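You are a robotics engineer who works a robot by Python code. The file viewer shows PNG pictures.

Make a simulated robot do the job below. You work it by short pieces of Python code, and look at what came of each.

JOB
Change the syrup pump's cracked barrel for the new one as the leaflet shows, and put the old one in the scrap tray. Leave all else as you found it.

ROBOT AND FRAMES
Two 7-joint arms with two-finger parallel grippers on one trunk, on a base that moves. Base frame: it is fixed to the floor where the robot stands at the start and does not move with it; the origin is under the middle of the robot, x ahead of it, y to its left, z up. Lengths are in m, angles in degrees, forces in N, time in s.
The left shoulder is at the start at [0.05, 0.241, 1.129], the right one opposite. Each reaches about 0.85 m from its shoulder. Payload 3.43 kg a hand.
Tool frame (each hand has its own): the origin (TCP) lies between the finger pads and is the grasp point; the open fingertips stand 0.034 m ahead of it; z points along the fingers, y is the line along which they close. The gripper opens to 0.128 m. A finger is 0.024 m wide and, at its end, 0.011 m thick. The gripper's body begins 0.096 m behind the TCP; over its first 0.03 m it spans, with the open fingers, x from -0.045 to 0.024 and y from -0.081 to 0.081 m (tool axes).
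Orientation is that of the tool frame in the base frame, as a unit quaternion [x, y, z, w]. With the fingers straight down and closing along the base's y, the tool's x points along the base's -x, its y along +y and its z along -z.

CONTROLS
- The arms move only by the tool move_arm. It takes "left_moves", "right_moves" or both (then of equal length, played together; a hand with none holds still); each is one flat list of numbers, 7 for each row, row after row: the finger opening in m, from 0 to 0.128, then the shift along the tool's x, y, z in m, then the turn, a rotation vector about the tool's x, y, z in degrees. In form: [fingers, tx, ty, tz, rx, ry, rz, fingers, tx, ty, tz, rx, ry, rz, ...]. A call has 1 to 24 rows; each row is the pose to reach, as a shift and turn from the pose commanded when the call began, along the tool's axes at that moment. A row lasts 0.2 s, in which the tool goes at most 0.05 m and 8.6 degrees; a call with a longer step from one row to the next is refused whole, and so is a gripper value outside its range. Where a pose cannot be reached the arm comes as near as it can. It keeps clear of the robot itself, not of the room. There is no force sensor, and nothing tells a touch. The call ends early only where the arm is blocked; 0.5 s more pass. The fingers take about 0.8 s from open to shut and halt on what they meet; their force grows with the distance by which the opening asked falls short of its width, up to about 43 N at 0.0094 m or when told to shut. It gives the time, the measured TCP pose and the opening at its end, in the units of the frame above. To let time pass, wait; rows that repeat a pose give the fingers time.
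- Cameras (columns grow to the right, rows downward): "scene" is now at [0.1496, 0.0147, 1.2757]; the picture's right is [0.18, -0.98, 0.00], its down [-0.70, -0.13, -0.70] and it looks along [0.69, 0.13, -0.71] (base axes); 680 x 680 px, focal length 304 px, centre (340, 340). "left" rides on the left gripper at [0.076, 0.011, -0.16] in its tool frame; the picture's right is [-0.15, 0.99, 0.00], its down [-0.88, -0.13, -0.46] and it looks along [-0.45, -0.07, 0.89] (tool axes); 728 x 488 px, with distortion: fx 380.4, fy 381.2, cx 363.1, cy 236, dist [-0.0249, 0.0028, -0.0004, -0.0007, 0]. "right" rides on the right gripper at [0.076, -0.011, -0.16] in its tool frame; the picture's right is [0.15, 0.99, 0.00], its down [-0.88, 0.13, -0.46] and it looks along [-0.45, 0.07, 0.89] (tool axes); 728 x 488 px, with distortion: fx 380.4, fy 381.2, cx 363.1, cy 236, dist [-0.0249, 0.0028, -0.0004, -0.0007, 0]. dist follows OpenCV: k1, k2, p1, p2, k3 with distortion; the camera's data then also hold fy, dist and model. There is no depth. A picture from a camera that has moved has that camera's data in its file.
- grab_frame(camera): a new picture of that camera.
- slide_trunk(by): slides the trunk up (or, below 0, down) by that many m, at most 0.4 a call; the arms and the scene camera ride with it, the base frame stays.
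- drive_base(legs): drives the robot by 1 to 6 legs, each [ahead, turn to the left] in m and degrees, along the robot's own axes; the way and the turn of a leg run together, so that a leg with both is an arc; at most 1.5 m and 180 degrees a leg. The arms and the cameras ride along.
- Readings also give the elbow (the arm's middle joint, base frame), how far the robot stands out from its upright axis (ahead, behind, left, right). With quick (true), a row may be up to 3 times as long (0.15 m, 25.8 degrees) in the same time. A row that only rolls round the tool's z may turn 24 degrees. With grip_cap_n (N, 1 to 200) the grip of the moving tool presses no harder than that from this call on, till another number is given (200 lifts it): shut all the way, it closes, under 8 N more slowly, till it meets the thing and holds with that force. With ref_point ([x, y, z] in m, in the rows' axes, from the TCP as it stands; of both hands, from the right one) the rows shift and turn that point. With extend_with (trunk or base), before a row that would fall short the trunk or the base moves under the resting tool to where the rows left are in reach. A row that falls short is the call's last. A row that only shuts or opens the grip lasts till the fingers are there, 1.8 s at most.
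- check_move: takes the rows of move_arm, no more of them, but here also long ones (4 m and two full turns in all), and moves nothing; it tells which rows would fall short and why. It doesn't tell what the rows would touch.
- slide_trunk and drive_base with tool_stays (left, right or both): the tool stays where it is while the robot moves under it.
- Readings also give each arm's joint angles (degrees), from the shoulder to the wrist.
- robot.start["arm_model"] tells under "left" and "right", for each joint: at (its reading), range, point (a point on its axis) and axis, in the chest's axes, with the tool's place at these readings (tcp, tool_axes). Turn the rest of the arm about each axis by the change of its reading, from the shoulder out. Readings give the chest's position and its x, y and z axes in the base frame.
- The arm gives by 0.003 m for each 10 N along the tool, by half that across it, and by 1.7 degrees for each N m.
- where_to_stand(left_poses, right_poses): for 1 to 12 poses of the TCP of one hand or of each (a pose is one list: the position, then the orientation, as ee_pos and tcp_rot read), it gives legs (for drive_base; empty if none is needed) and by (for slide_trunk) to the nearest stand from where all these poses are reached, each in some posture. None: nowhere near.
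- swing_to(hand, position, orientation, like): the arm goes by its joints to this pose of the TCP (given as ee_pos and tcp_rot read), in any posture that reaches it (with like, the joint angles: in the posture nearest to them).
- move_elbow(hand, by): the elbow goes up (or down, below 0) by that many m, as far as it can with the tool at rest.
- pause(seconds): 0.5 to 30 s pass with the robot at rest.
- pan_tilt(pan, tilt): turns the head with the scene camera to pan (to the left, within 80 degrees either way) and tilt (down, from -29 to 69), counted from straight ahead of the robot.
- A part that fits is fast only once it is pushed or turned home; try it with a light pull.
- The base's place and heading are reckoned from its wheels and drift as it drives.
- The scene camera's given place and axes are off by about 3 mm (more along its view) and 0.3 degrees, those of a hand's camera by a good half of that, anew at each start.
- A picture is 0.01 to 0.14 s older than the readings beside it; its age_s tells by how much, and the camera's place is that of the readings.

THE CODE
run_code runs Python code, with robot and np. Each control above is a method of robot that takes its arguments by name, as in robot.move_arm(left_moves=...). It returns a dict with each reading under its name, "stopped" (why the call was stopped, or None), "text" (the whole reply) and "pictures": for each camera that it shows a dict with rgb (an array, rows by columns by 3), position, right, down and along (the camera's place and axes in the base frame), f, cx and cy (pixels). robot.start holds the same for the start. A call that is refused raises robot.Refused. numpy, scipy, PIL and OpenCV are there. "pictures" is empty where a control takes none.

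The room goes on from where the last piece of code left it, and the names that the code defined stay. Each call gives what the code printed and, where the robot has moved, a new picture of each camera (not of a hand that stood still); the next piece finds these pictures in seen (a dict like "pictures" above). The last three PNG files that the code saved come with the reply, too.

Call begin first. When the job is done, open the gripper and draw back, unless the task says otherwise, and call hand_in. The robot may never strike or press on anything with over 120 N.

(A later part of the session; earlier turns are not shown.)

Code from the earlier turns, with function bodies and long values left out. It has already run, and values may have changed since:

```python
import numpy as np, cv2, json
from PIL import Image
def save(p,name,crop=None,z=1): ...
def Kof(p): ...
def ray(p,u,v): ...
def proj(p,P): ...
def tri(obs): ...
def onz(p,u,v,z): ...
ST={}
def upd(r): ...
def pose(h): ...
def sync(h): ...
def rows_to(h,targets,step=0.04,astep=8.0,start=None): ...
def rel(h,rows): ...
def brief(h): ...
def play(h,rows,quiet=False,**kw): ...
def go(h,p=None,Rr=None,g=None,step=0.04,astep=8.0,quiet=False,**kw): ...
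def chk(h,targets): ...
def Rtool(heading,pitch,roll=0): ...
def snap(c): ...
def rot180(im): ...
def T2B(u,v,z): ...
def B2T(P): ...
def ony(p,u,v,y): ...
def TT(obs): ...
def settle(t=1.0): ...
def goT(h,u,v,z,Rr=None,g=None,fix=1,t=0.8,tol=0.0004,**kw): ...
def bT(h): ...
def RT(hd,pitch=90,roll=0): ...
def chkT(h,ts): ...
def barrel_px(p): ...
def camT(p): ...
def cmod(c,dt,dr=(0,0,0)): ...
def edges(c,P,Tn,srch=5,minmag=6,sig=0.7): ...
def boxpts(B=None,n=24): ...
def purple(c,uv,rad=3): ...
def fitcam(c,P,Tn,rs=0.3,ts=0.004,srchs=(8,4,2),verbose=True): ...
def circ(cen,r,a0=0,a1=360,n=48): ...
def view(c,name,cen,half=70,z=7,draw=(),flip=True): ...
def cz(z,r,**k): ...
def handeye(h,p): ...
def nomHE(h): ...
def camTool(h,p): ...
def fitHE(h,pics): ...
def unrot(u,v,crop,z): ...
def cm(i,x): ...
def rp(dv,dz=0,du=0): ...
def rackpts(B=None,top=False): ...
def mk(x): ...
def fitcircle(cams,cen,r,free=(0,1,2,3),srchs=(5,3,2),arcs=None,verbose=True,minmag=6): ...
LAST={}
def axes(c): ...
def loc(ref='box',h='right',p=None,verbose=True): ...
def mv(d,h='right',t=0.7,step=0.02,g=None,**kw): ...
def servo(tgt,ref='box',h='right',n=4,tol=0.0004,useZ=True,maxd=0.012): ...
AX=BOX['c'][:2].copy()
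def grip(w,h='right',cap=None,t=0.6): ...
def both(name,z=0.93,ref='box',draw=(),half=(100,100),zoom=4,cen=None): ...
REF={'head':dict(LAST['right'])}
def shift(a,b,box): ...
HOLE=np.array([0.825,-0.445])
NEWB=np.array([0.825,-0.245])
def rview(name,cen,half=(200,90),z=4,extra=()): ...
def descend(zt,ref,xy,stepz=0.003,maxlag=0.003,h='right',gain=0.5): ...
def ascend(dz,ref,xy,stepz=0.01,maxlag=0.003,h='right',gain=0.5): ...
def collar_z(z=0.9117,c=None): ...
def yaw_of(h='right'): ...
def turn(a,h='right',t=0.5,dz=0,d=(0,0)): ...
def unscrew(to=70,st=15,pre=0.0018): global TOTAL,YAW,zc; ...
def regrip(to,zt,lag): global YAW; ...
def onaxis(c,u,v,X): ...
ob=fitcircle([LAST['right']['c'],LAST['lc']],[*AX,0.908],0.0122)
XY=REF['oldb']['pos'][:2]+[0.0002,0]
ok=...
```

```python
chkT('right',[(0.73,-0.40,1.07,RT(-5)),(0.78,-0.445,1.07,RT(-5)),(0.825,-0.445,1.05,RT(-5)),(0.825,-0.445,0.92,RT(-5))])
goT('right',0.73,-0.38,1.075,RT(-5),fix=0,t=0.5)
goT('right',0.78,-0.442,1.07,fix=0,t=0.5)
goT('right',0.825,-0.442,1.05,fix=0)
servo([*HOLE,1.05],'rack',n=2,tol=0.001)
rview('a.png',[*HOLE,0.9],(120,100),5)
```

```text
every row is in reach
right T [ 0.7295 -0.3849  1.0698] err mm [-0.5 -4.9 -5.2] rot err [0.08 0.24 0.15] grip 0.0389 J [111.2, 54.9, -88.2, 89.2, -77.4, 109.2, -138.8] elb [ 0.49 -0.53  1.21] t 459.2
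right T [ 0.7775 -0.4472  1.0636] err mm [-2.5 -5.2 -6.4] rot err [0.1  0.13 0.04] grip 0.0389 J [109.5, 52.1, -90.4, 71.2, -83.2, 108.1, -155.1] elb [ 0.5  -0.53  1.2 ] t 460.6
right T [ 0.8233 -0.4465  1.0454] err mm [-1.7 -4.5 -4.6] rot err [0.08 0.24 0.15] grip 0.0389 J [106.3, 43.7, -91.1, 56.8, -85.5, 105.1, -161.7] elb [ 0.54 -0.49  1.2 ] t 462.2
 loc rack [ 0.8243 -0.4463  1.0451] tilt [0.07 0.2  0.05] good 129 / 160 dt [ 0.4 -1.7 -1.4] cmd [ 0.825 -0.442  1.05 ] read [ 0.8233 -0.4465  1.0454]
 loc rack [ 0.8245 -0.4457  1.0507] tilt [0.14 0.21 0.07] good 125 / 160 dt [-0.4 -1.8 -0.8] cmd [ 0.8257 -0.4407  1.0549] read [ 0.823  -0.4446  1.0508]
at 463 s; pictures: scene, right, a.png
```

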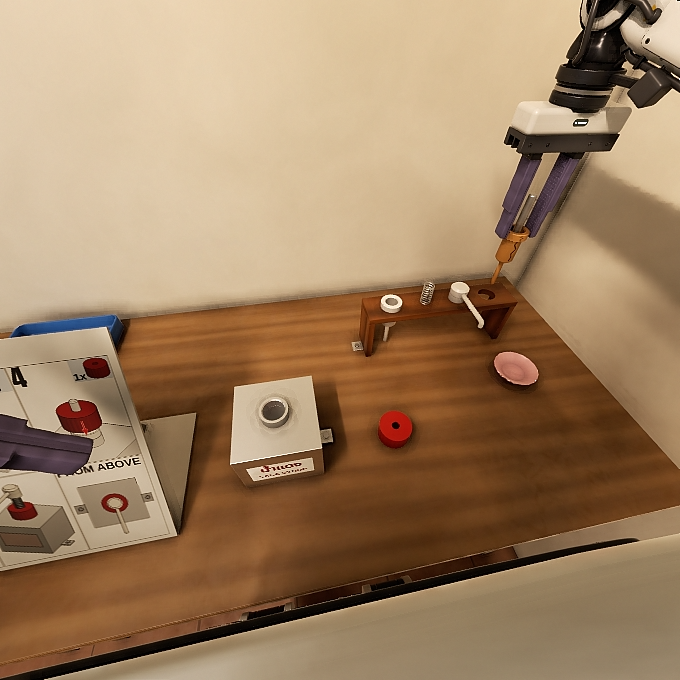

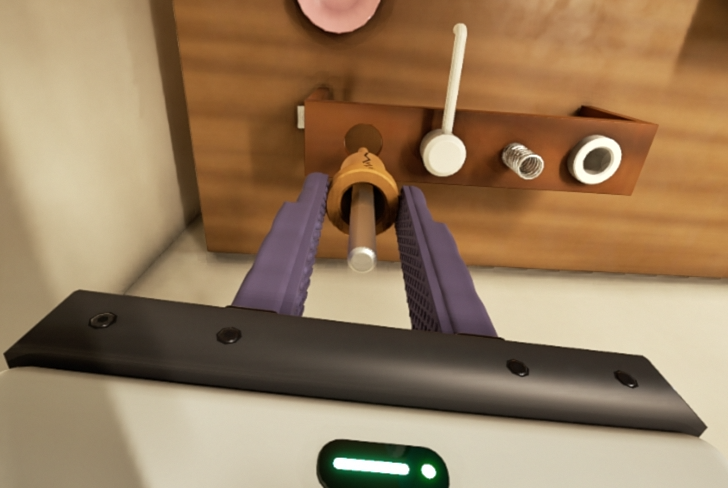

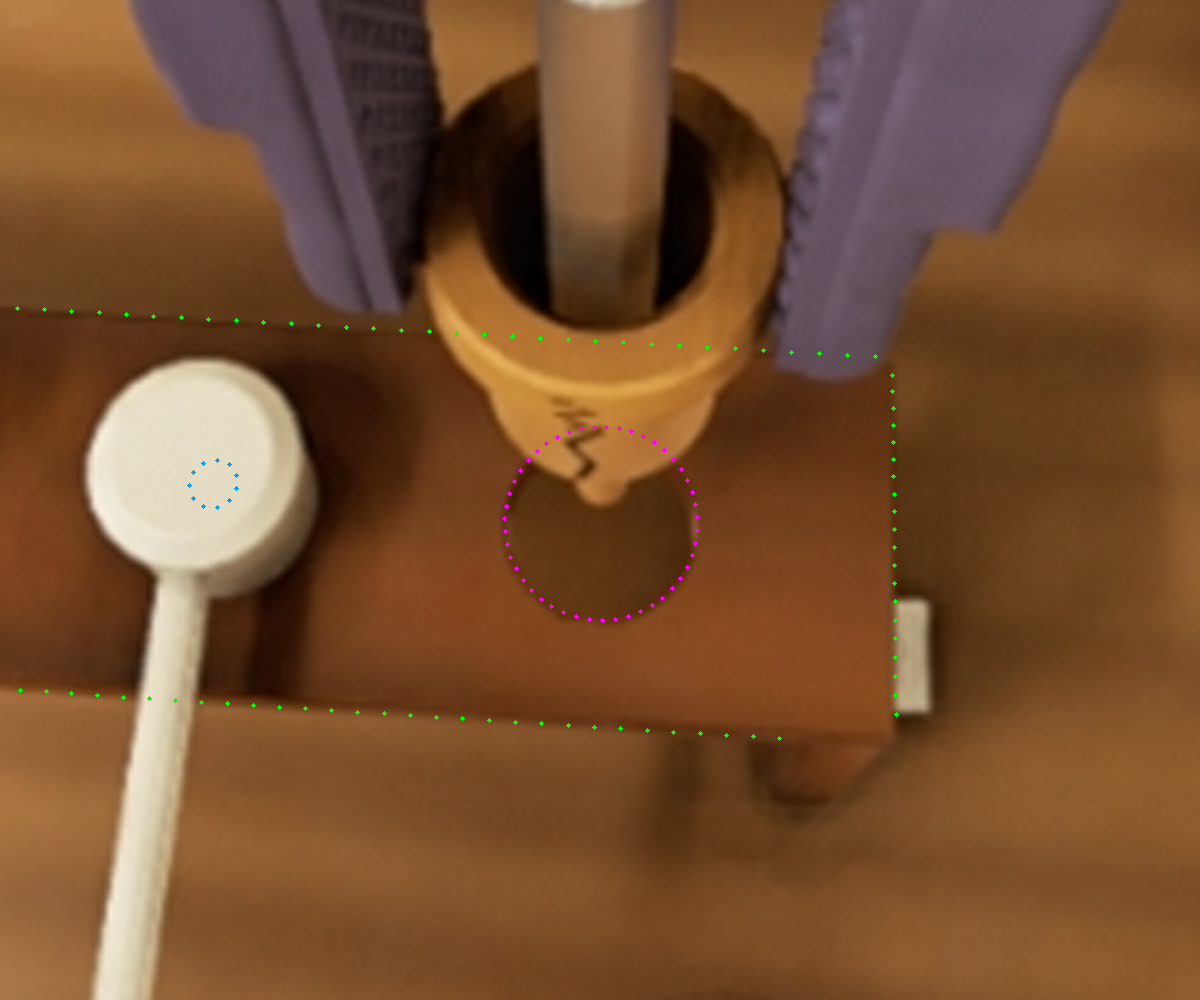

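```python
mv([0.0003,0.0003,0.974-LAST['right']['pos'][2]])
p=servo([*HOLE,0.974],'rack',n=4,tol=0.0005)
rview('b.png',[*HOLE,0.9],(90,80),6)
if np.linalg.norm(p[:2]-HOLE)<0.001:
    ok=descend(0.962,'rack',HOLE,stepz=0.003,maxlag=0.0025,gain=0.4)
    if ok: ok=descend(0.9235,'rack',HOLE,stepz=0.008,maxlag=0.0025,gain=0.4)
print(shift(REF['oldb']['c']['rgb'],LAST['right']['c']['rgb'],(330,168,396,276)),ST['right_grip_width'])
rview('a.png',[*HOLE,0.9],(120,100),5)
```

```text
loc rack [ 0.8247 -0.4439  0.9734] tilt [0.17 0.2  0.09] good 113 / 160 dt [-0.7 -1.4 -0.9] cmd [ 0.826  -0.4404  0.9782] read [ 0.8226 -0.4436  0.9737]
 loc rack [ 0.8245 -0.4449  0.9744] tilt [0.13 0.12 0.1 ] good 115 / 160 dt [ 0.1 -2.3 -0.7] cmd [ 0.8263 -0.4416  0.9789] read [ 0.8245 -0.4449  0.9741]
 loc rack [ 0.8255 -0.4451  0.9749] tilt [0.09 0.22 0.09] good 113 / 160 dt [ 0.6 -2.  -0.4] cmd [ 0.8267 -0.4416  0.9785] read [ 0.8247 -0.4445  0.9746]
 loc rack [ 0.8255 -0.4451  0.9749] tilt [0.09 0.21 0.08] good 113 / 160 dt [ 0.6 -2.1 -0.3] cmd [ 0.8263 -0.4416  0.9778] read [ 0.8247 -0.4445  0.9747]
 loc rack [ 0.8262 -0.4455  0.974 ] tilt [0.14 0.23 0.09] good 117 / 160 dt [ 1.3 -0.3 -0.6] cmd [ 0.8259 -0.4415  0.9771] read [ 0.8257 -0.4437  0.974 ]
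(array([-0.33, -0.67]), 0.86) 0.0389
at 470 s; pictures: scene, right, b.png, a.png
```

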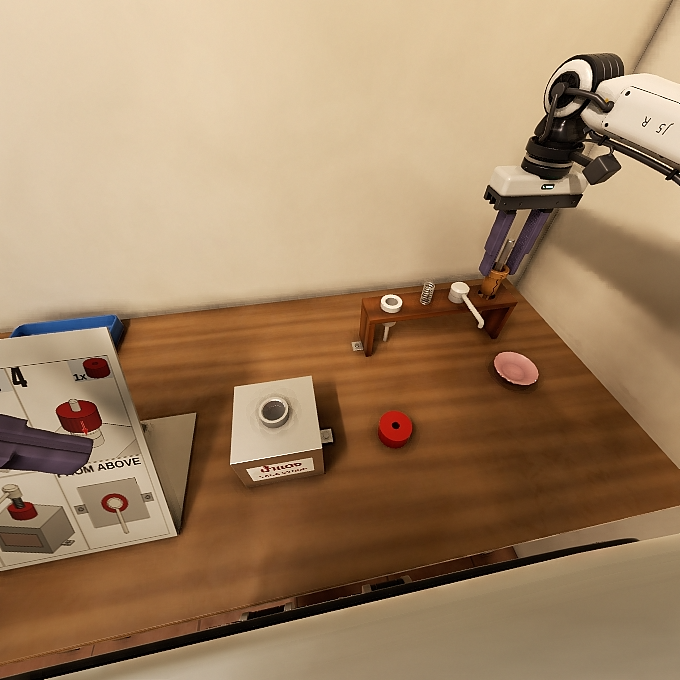

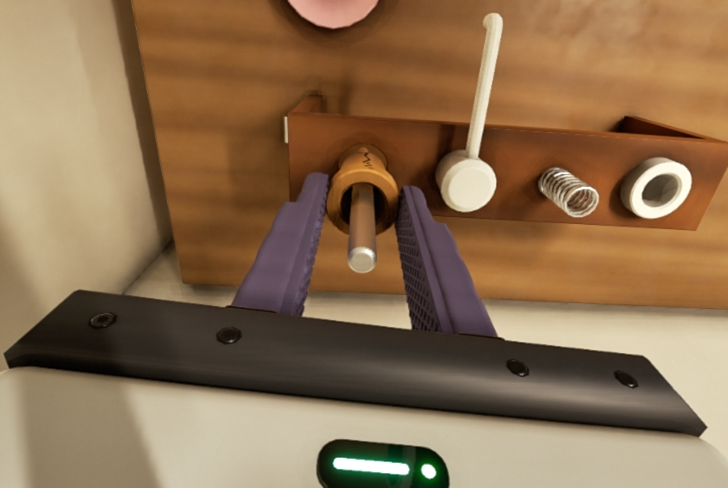

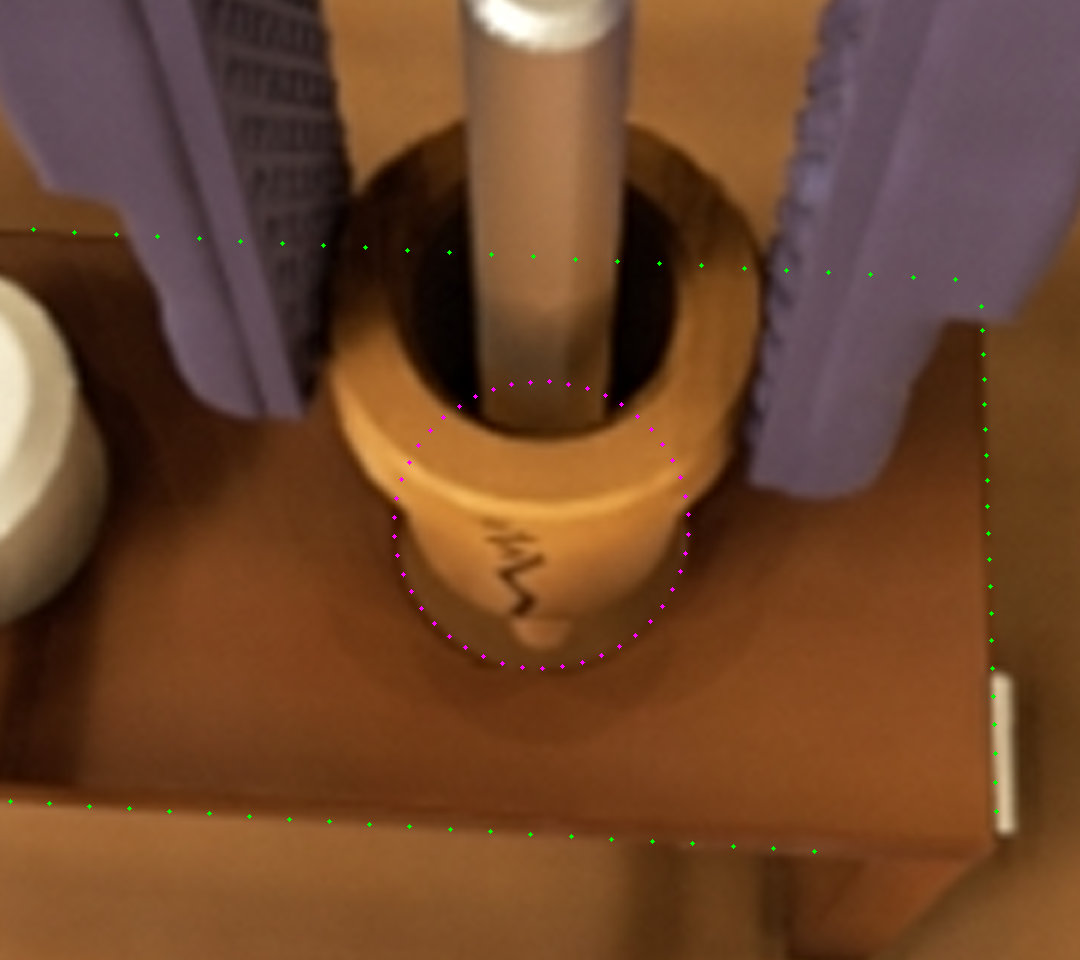

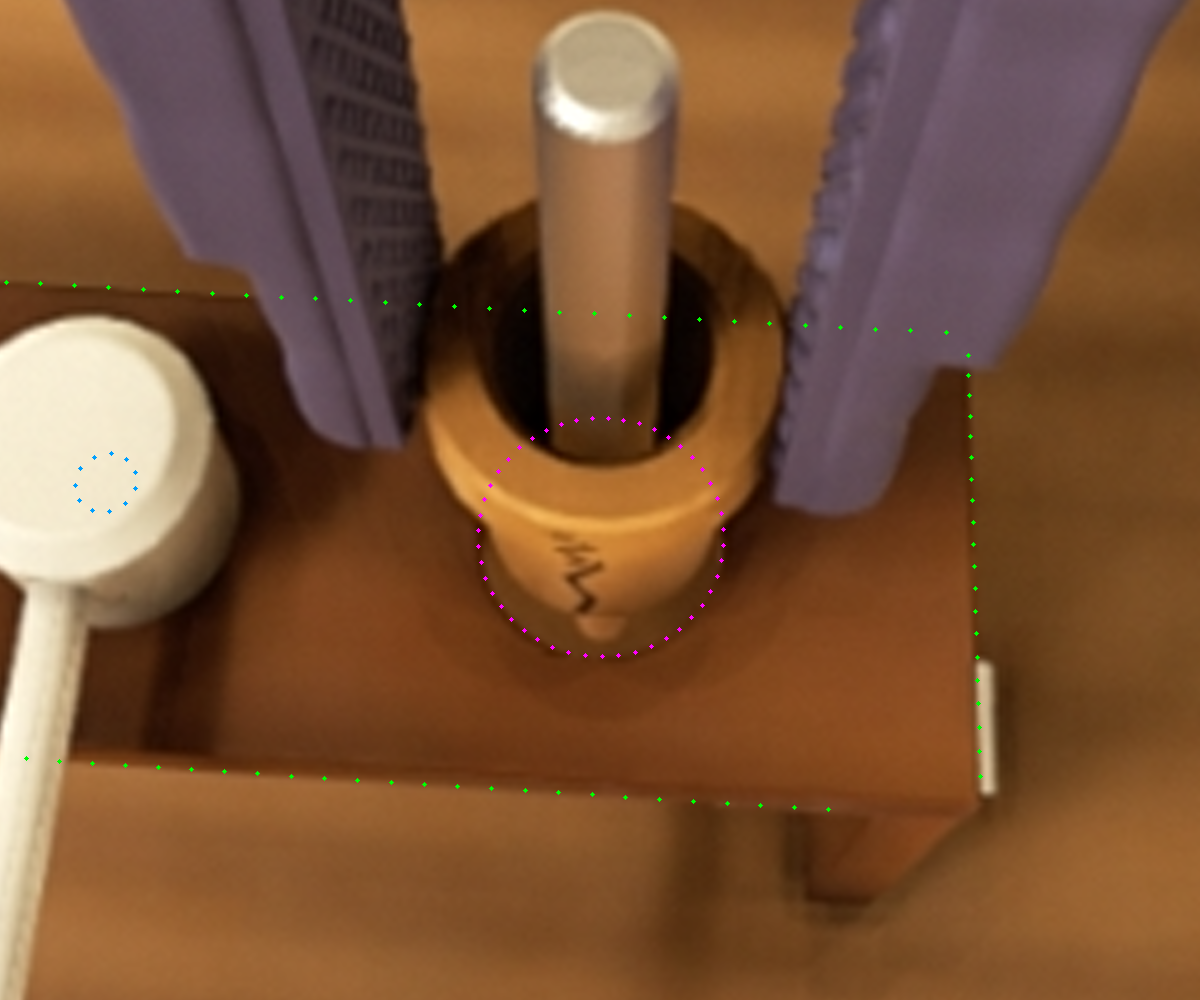

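```python
mv([-0.001,0.0003,-0.002]);p=loc('rack')
ok=descend(0.960,'rack',HOLE,stepz=0.003,maxlag=0.0028,gain=0.4)
if ok: ok=descend(0.9235,'rack',HOLE,stepz=0.008,maxlag=0.0028,gain=0.4)
print(shift(REF['oldb']['c']['rgb'],LAST['right']['c']['rgb'],(330,168,396,276)),ST['right_grip_width'])
rview('a.png',[*HOLE,0.9],(120,100),5)
```

```text
loc rack [ 0.8253 -0.4455  0.9717] tilt [0.16 0.22 0.11] good 114 / 160 dt [ 1.2 -1.3 -1. ] cmd [ 0.8249 -0.4412  0.9751] read [ 0.8254 -0.4447  0.9714]
 loc rack [ 0.8254 -0.444   0.9692] tilt [0.07 0.17 0.09] good 110 / 160 dt [-0.7 -0.2 -0.5] cmd [ 0.8248 -0.441   0.9721] read [ 0.8259 -0.4441  0.9695]
   lag mm 0.5
 loc rack [ 0.8243 -0.445   0.9668] tilt [0.11 0.21 0.07] good 108 / 160 dt [ 0.5 -1.2 -0.8] cmd [ 0.8246 -0.4414  0.9691] read [ 0.8235 -0.4452  0.9673]
   lag mm 1.1
 loc rack [ 0.8245 -0.444   0.9632] tilt [0.06 0.2  0.07] good 106 / 160 dt [ 0.7 -1.  -2. ] cmd [ 0.8249 -0.4413  0.9661] read [ 0.8232 -0.4424  0.9632]
   lag mm 0.5
 loc rack [ 0.8243 -0.445   0.9612] tilt [0.02 0.21 0.05] good 107 / 160 dt [-0.6 -0.3 -1.7] cmd [ 0.8251 -0.4417  0.9633] read [ 0.823  -0.4453  0.9617]
   lag mm 1.2
 loc rack [ 0.8245 -0.4449  0.9526] tilt [0.03 0.17 0.06] good 99 / 160 dt [ 0.3 -1.2 -0.4] cmd [ 0.8254 -0.4417  0.9553] read [ 0.8245 -0.4454  0.9532]
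   lag mm -0.6
 loc rack [ 0.8256 -0.446   0.9444] tilt [0.04 0.19 0.05] good 98 / 160 dt [ 0.5 -1.4 -1.3] cmd [ 0.8256 -0.4418  0.9473] read [ 0.8254 -0.4452  0.9448]
   lag mm -0.8
 loc rack [ 0.8252 -0.4443  0.9372] tilt [-0.15  0.14  0.03] good 96 / 160 dt [ 1.2 -0.8 -0.6] cmd [ 0.8253 -0.4414  0.9393] read [ 0.8265 -0.444   0.9369]
   lag mm 0.0
 loc rack [ 0.8252 -0.4442  0.9298] tilt [-0.23  0.12  0.01] good 91 / 160 dt [ 0.8 -0.3  1.3] cmd [ 0.8252 -0.4416  0.9313] read [ 0.8249 -0.443   0.9291]
   lag mm 0.6
 loc rack [ 0.824  -0.4451  0.9246] tilt [-0.29  0.12 -0.02] good 94 / 160 dt [ 0.1 -1.1  1.4] cmd [ 0.8251 -0.4419  0.9257] read [ 0.8228 -0.4441  0.9241]
   lag mm 1.1
(array([-0.5 , -0.17]), 0.68) 0.0389
at 482 s; pictures: scene, right, a.png
```

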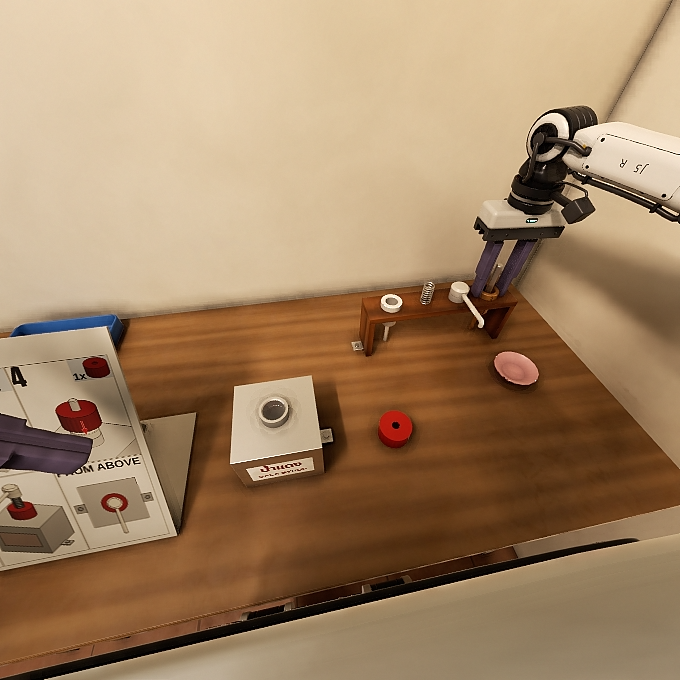

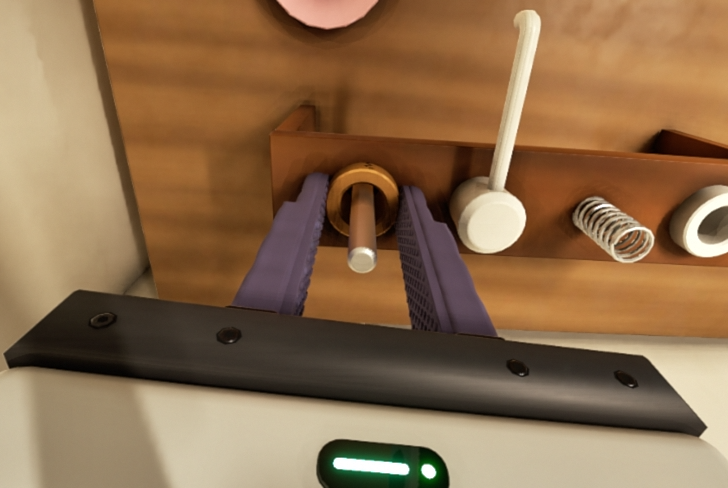

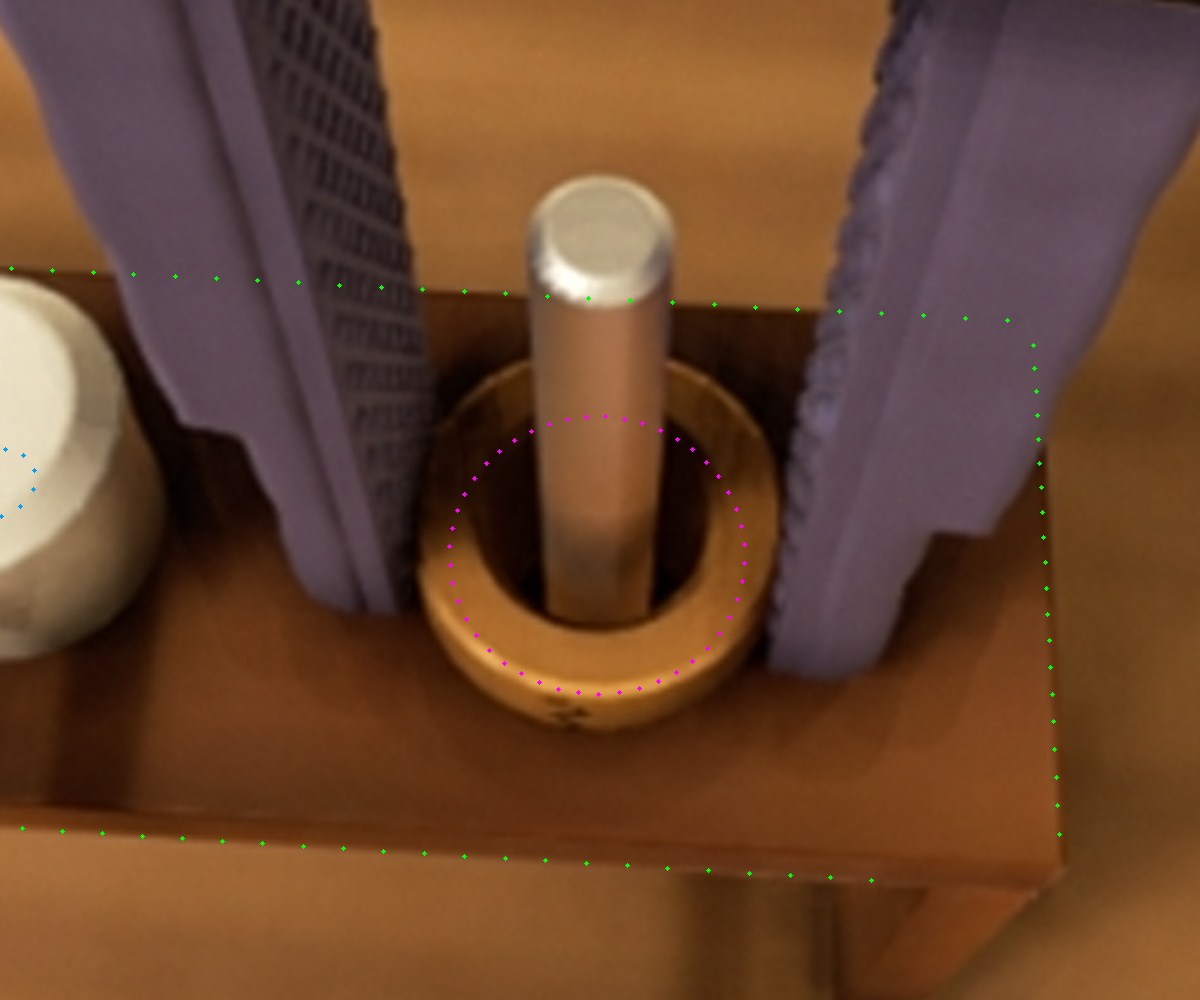

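```python
mv([0.0005,0,-0.0018]);p=loc('rack');REF['oldb_hole']=dict(LAST['right'])
grip(0.053);p=loc('rack');print(shift(REF['oldb_hole']['c']['rgb'],LAST['right']['c']['rgb'],(335,168,392,276)))
mv([0,0,0.095],t=0.5);loc('rack');REF['oldb_parked']=dict(LAST['right'])
rview('b.png',[*HOLE,0.92],(120,100),5)
goT('right',0.826,-0.242,1.0,RT(0),fix=0,g=0.056)
servo([*NEWB,1.0],'rack',n=1,tol=0.001)
nb2=fitcircle([LAST['right']['c']],[*NEWB,0.8965],0.0118,free=(0,1,3))
mv([0,0,0.927-LAST['right']['pos'][2]])
servo([*nb2[:2],0.9236],'rack',n=4,tol=0.0004)
rview('a.png',[*NEWB,0.9],(120,100),5)
```

```text
loc rack [ 0.8243 -0.445   0.9246] tilt [-0.29  0.12  0.02] good 93 / 160 dt [ 0.1 -1.   1.4] cmd [ 0.8256 -0.4419  0.9239] read [ 0.823  -0.444   0.9241]
 grip 0.0535
 loc rack [ 0.8249 -0.4446  0.9228] tilt [-0.32  0.19  0.04] good 92 / 160 dt [-0.3 -0.2  0.6] cmd [ 0.8256 -0.4419  0.9239] read [ 0.8253 -0.4436  0.9228]
(array([-0.67,  0.67]), 0.97)
 loc rack [ 0.827  -0.4463  1.0138] tilt [0.05 0.08 0.1 ] good 126 / 160 dt [-0.1 -2.  -1. ] cmd [ 0.8256 -0.4419  1.0189] read [ 0.8271 -0.4454  1.0143]
right T [ 0.8247 -0.2451  0.9939] err mm [-1.3 -3.1 -6.1] rot err [-0.    0.    0.03] grip 0.0556 J [101.5, 28.3, -91.6, 68.9, -82.0, 97.2, -139.5] elb [ 0.59 -0.42  1.19] t 489.4
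 loc rack [ 0.8261 -0.2456  0.9944] tilt [-0.09  0.02  0.24] good 111 / 160 dt [ 1.  -0.3 -0.1] cmd [ 0.826 -0.242  1.   ] read [ 0.8247 -0.2451  0.9939]
 loc rack [ 0.8256 -0.2457  1.0014] tilt [-0.09  0.05  0.23] good 112 / 160 dt [ 0.  -0.4  0.2] cmd [ 0.8249 -0.2414  1.0056] read [ 0.8243 -0.2459  1.0007]
circle [ 0.8246 -0.2451  0.8965  0.0117] med 0.07 n 48
 loc rack [ 0.8252 -0.2462  0.9291] tilt [-0.07 -0.1   0.2 ] good 88 / 160 dt [-0.1 -1.9 -0.4] cmd [ 0.8249 -0.2414  0.9312] read [ 0.8237 -0.2452  0.9281]
 loc rack [ 0.8246 -0.2445  0.9235] tilt [-0.06  0.01  0.23] good 89 / 160 dt [ 0.5 -1.  -0.4] cmd [ 0.8242 -0.2402  0.9257] read [ 0.824  -0.2431  0.9237]
 loc rack [ 0.8247 -0.2445  0.9235] tilt [-0.07 -0.    0.22] good 91 / 160 dt [ 0.6 -1.  -0.5] cmd [ 0.8242 -0.2407  0.9258] read [ 0.824  -0.2431  0.9238]
 loc rack [ 0.8244 -0.2454  0.9234] tilt [-0.19 -0.08  0.14] good 90 / 160 dt [ 0.2 -0.2  0.3] cmd [ 0.8241 -0.2412  0.9259] read [ 0.8239 -0.2451  0.9231]
at 496 s; pictures: scene, right, b.png, a.png
```

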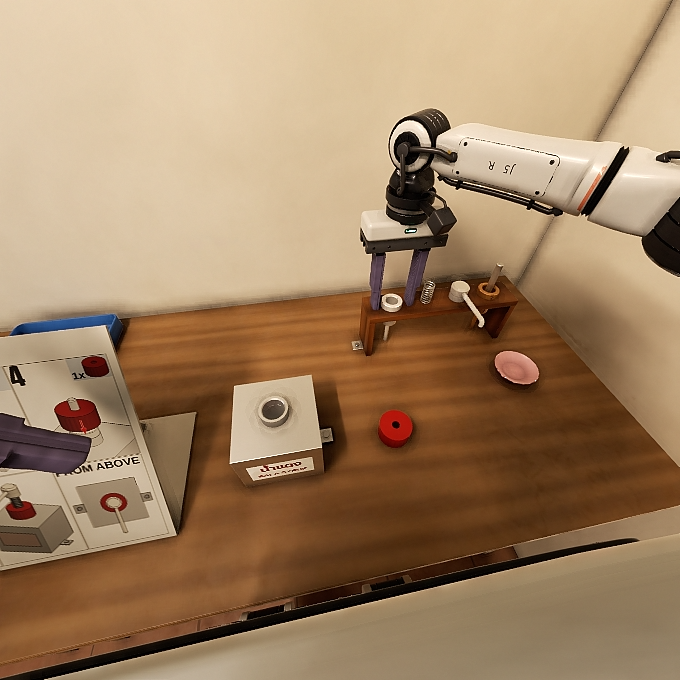

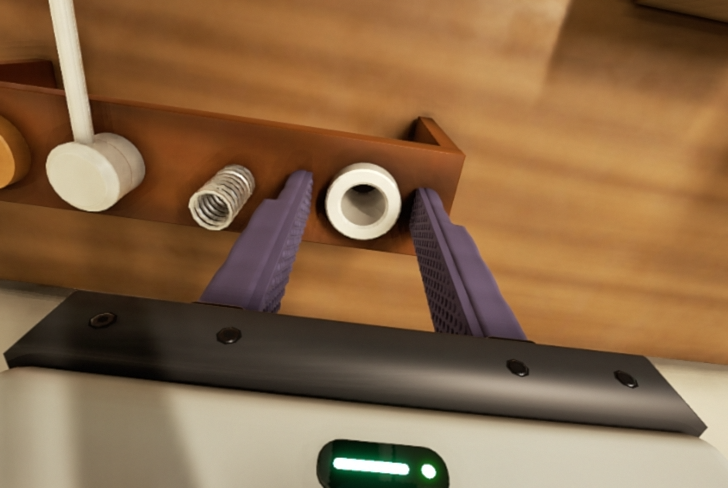

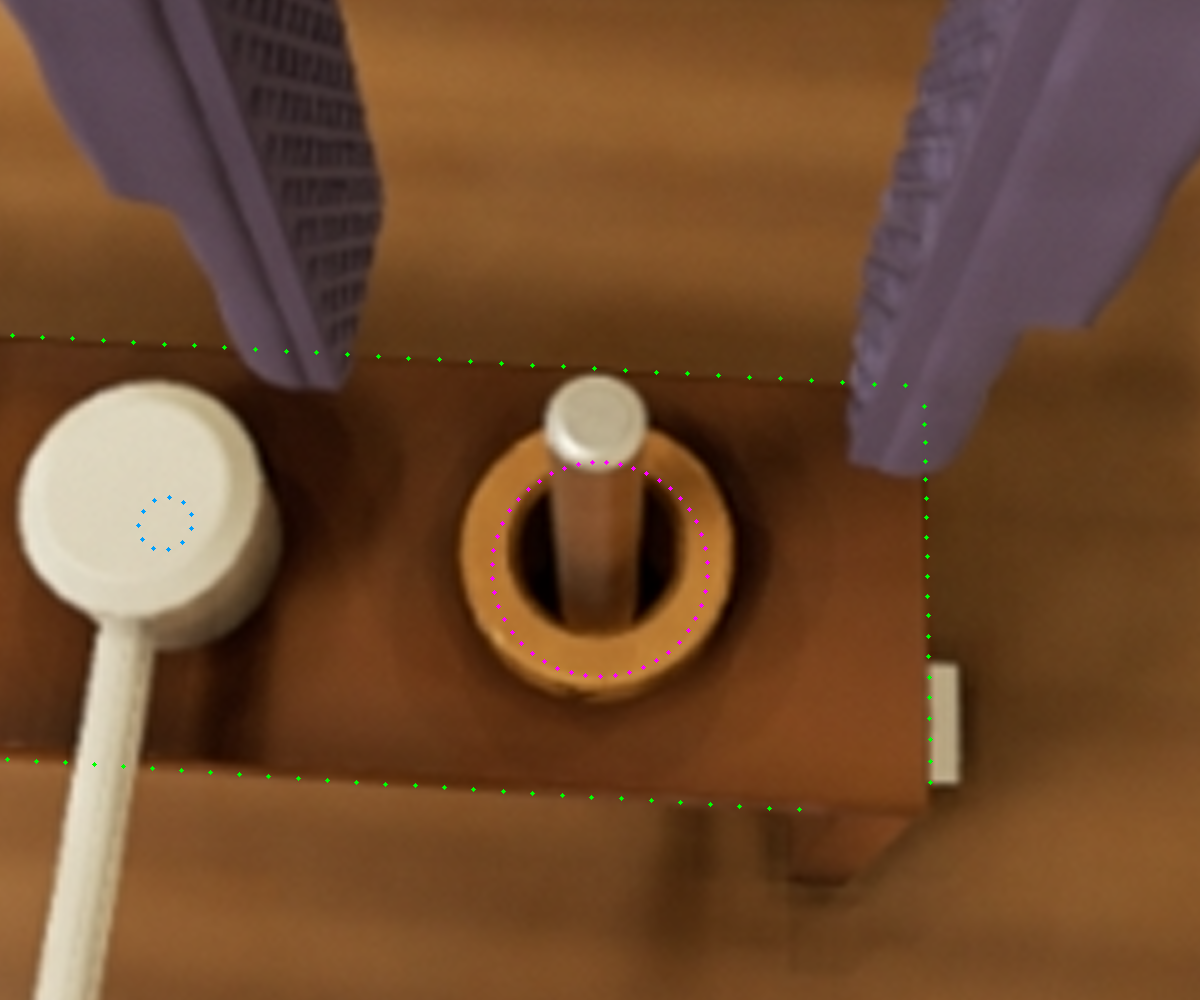

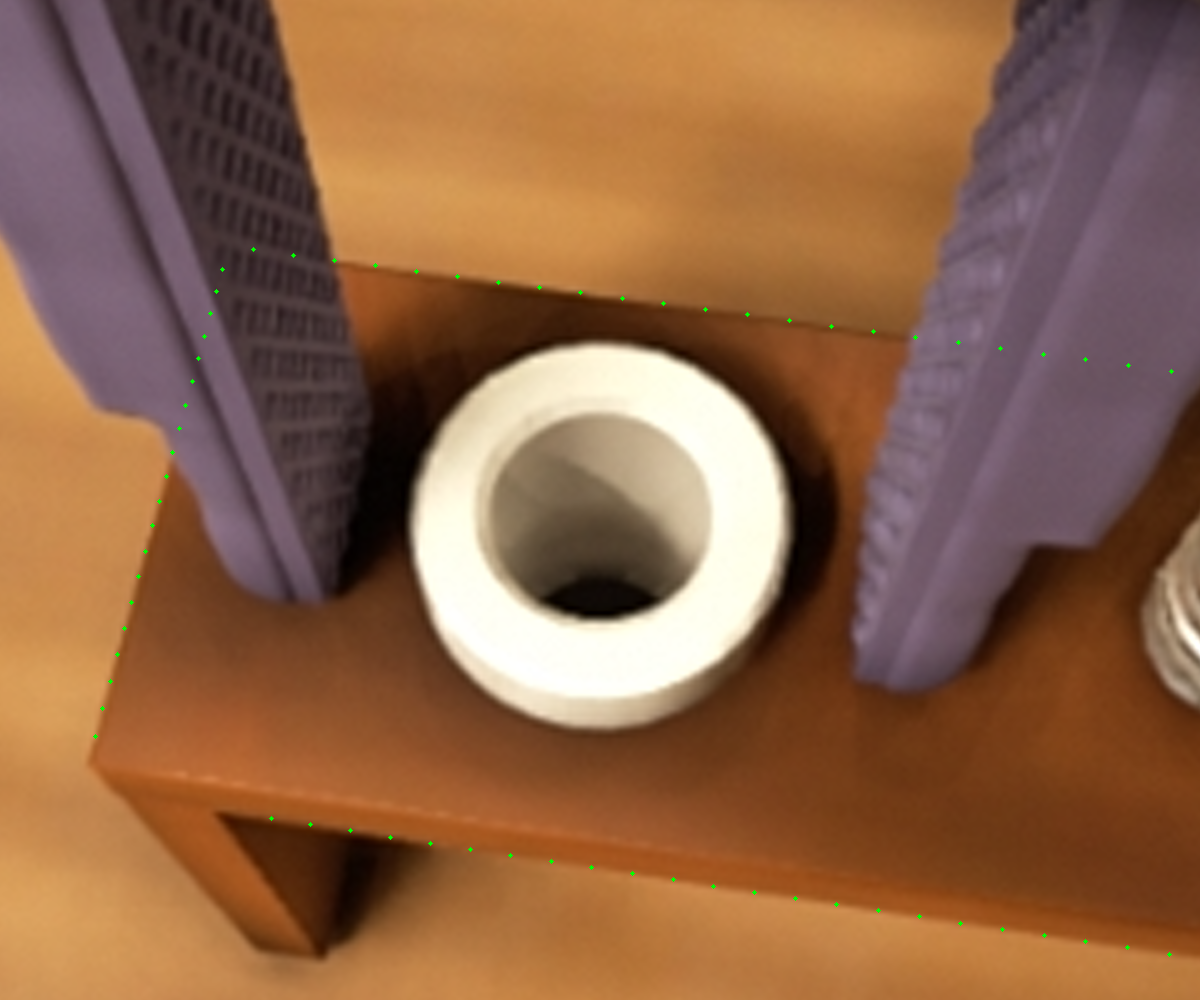

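```python
grip(0.0,cap=25,t=0.8);loc('rack');REF['newb']=dict(LAST['right'])
XY=REF['newb']['pos'][:2]
ok=ascend(0.004,'rack',XY,stepz=0.004,maxlag=0.0035)
if ok: ok=ascend(0.048,'rack',XY,stepz=0.012,maxlag=0.0035)
if ok: ok=ascend(0.085,'rack',XY,stepz=0.03,maxlag=0.006)
print(shift(REF['newb']['c']['rgb'],LAST['right']['c']['rgb'],(333,170,394,232)),ST['right_grip_width'])
Image.fromarray(np.hstack([view(REF['oldb_free']['c'],None,(364,190),(60,70),6),view(LAST['right']['c'],None,(364,190),(60,70),6)])).save('a.png')
```

```text
grip 0.0385
 loc rack [ 0.8244 -0.2454  0.9234] tilt [-0.11 -0.07  0.18] good 92 / 160 dt [ 0.2 -0.5  0.4] cmd [ 0.8241 -0.2412  0.9259] read [ 0.8239 -0.245   0.923 ]
 loc rack [ 0.8244 -0.2456  0.9281] tilt [-0.1  -0.02  0.17] good 92 / 160 dt [ 0.6 -0.8 -0.7] cmd [ 0.8241 -0.2412  0.9299] read [ 0.824  -0.2459  0.9275]
   lag mm -0.7
 loc rack [ 0.8233 -0.2454  0.9406] tilt [-0.05 -0.1   0.22] good 90 / 160 dt [-0.5 -0.6 -0.3] cmd [ 0.8241 -0.2411  0.9419] read [ 0.8233 -0.2451  0.9399]
   lag mm -0.5
 loc rack [ 0.8246 -0.2449  0.952 ] tilt [-0.04 -0.02  0.24] good 95 / 160 dt [ 0.4 -1.5 -1. ] cmd [ 0.8246 -0.2411  0.9539] read [ 0.8236 -0.2451  0.9521]
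   lag mm 0.0
 loc rack [ 0.8243 -0.2449  0.9624] tilt [-0.09  0.04  0.25] good 100 / 160 dt [ 0.9 -1.4 -0.6] cmd [ 0.8246 -0.2414  0.9659] read [ 0.8237 -0.2437  0.9622]
   lag mm 1.6
 loc rack [ 0.8242 -0.2452  0.9754] tilt [-0.04  0.03  0.22] good 93 / 160 dt [ 0.3 -1.9  0.1] cmd [ 0.8246 -0.2416  0.9779] read [ 0.8233 -0.245   0.9761]
   lag mm 0.7
 loc rack [ 0.8237 -0.2449  1.0062] tilt [-0.05  0.05  0.25] good 104 / 160 dt [ 1.8 -1.8  0. ] cmd [ 0.8247 -0.2417  1.0079] read [ 0.8234 -0.2438  1.0066]
   lag mm -0.8
 loc rack [ 0.825  -0.2468  1.0356] tilt [ 0.   -0.05  0.24] good 103 / 160 dt [ 0.3 -2.2  1.1] cmd [ 0.825  -0.242   1.0379] read [ 0.8251 -0.2461  1.0343]
   lag mm -0.2
 loc rack [ 0.8246 -0.246   1.061 ] tilt [-0.03 -0.07  0.22] good 105 / 160 dt [ 0.4 -1.3 -0.1] cmd [ 0.8247 -0.2413  1.0629] read [ 0.8244 -0.2452  1.0602]
   lag mm -0.6
(array([-0.17, -0.17]), 0.95) 0.0385
at 512 s; pictures: scene, right, a.png
```

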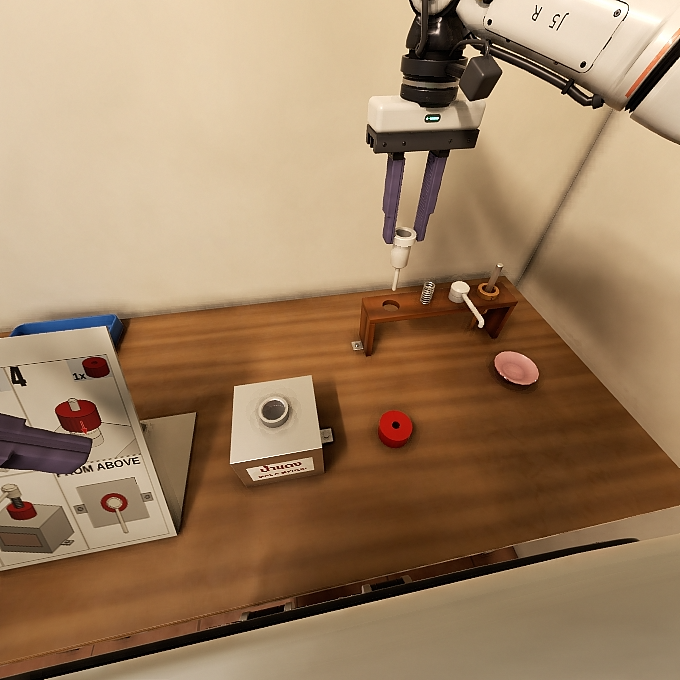

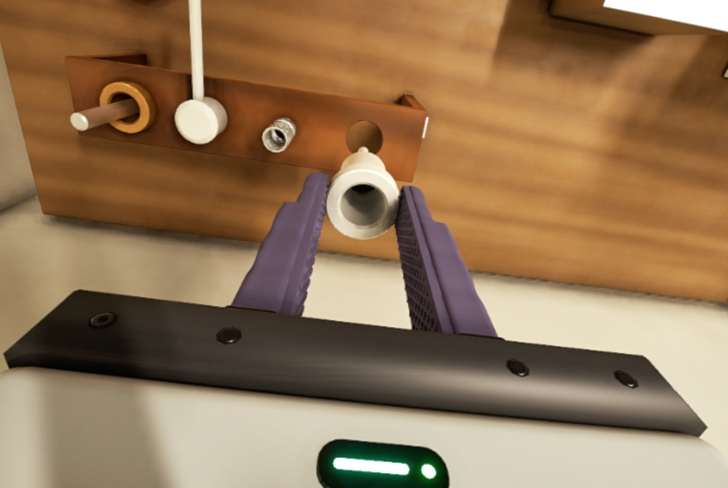

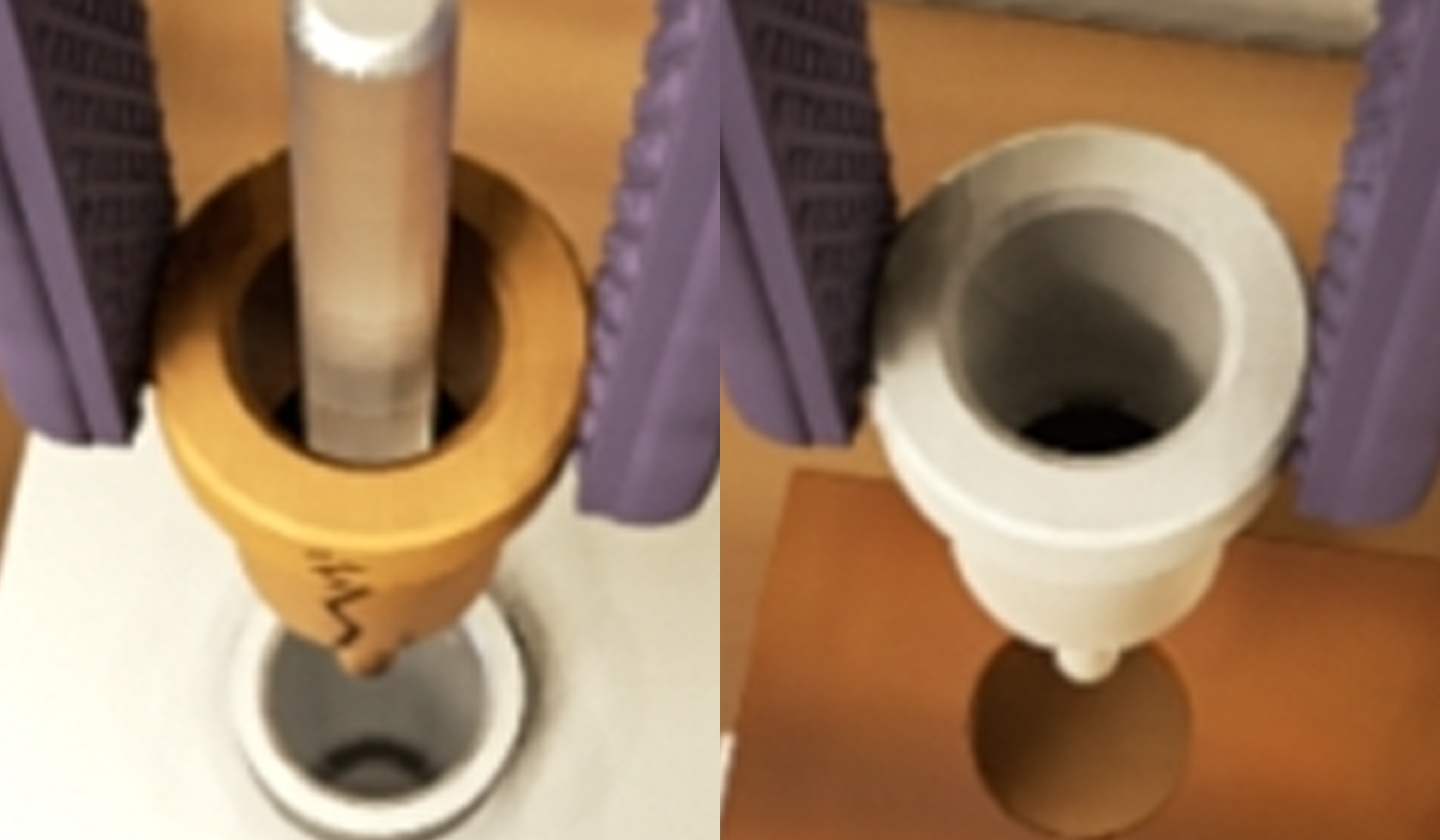

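```python
goT('right',0.6345,-0.011,1.06,RT(0),fix=0)
servo([*AX,1.055],n=2,tol=0.0008)
both('b.png',0.95,half=(90,110),zoom=4.5)
mv([0,0,0.987-LAST['right']['pos'][2]])
p=servo([*AX,0.987],n=4,tol=0.0005)
both('a.png',0.92,half=(80,80),zoom=5,draw=[cz(0.8967,0.0165)])
```

```text
right T [ 0.6344 -0.0134  1.0556] err mm [-0.1 -2.4 -4.4] rot err [-0.    0.    0.03] grip 0.0385 J [111.1, 6.3, -84.2, 91.3, -68.7, 97.3, -93.0] elb [ 0.6  -0.31  1.25] t 514.5
 loc box [ 0.6332 -0.0109  1.0583] tilt [-0.09 -0.11  0.2 ] good 65 / 96 dt [-0.3  0.9  3. ] cmd [ 0.6345 -0.011   1.06  ] read [ 0.6344 -0.0134  1.0556]
 loc box [ 0.6341 -0.0123  1.0569] tilt [-0.18 -0.01  0.19] good 65 / 96 dt [-0.9  2.   2.8] cmd [ 0.6353 -0.0126  1.0567] read [ 0.634  -0.0141  1.0533]
 loc box [ 0.6352 -0.0144  1.055 ] tilt [-0.03  0.07  0.16] good 68 / 96 dt [-0.3  0.1  2.5] cmd [ 0.6352 -0.0128  1.0551] read [ 0.6353 -0.0164  1.0528]
 loc box [ 0.6338 -0.0133  0.9879] tilt [-0.12 -0.    0.16] good 72 / 96 dt [-0.7  1.   2.5] cmd [ 0.6352 -0.0128  0.9871] read [ 0.6334 -0.0156  0.985 ]
 loc box [ 0.6338 -0.0136  0.9868] tilt [-0.01 -0.01  0.17] good 74 / 96 dt [0.5 1.2 3.3] cmd [ 0.6354 -0.012   0.9862] read [ 0.6342 -0.0156  0.9842]
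 loc box [ 0.635  -0.0129  0.9877] tilt [ 0.03 -0.01  0.18] good 73 / 96 dt [-0.6  0.5  2.4] cmd [ 0.6356 -0.0111  0.9864] read [ 0.6367 -0.0147  0.9848]
 loc box [ 0.635  -0.0129  0.9877] tilt [ 0.03 -0.02  0.18] good 73 / 96 dt [-0.6  0.4  2.5] cmd [ 0.6348 -0.0108  0.9858] read [ 0.6367 -0.0147  0.9848]
 loc box [ 0.6342 -0.0116  0.9868] tilt [-0.01 -0.02  0.2 ] good 73 / 96 dt [-0.   1.1  3.2] cmd [ 0.6339 -0.0105  0.9852] read [ 0.6335 -0.0131  0.984 ]
at 523 s; pictures: scene, right, b.png, a.png
```

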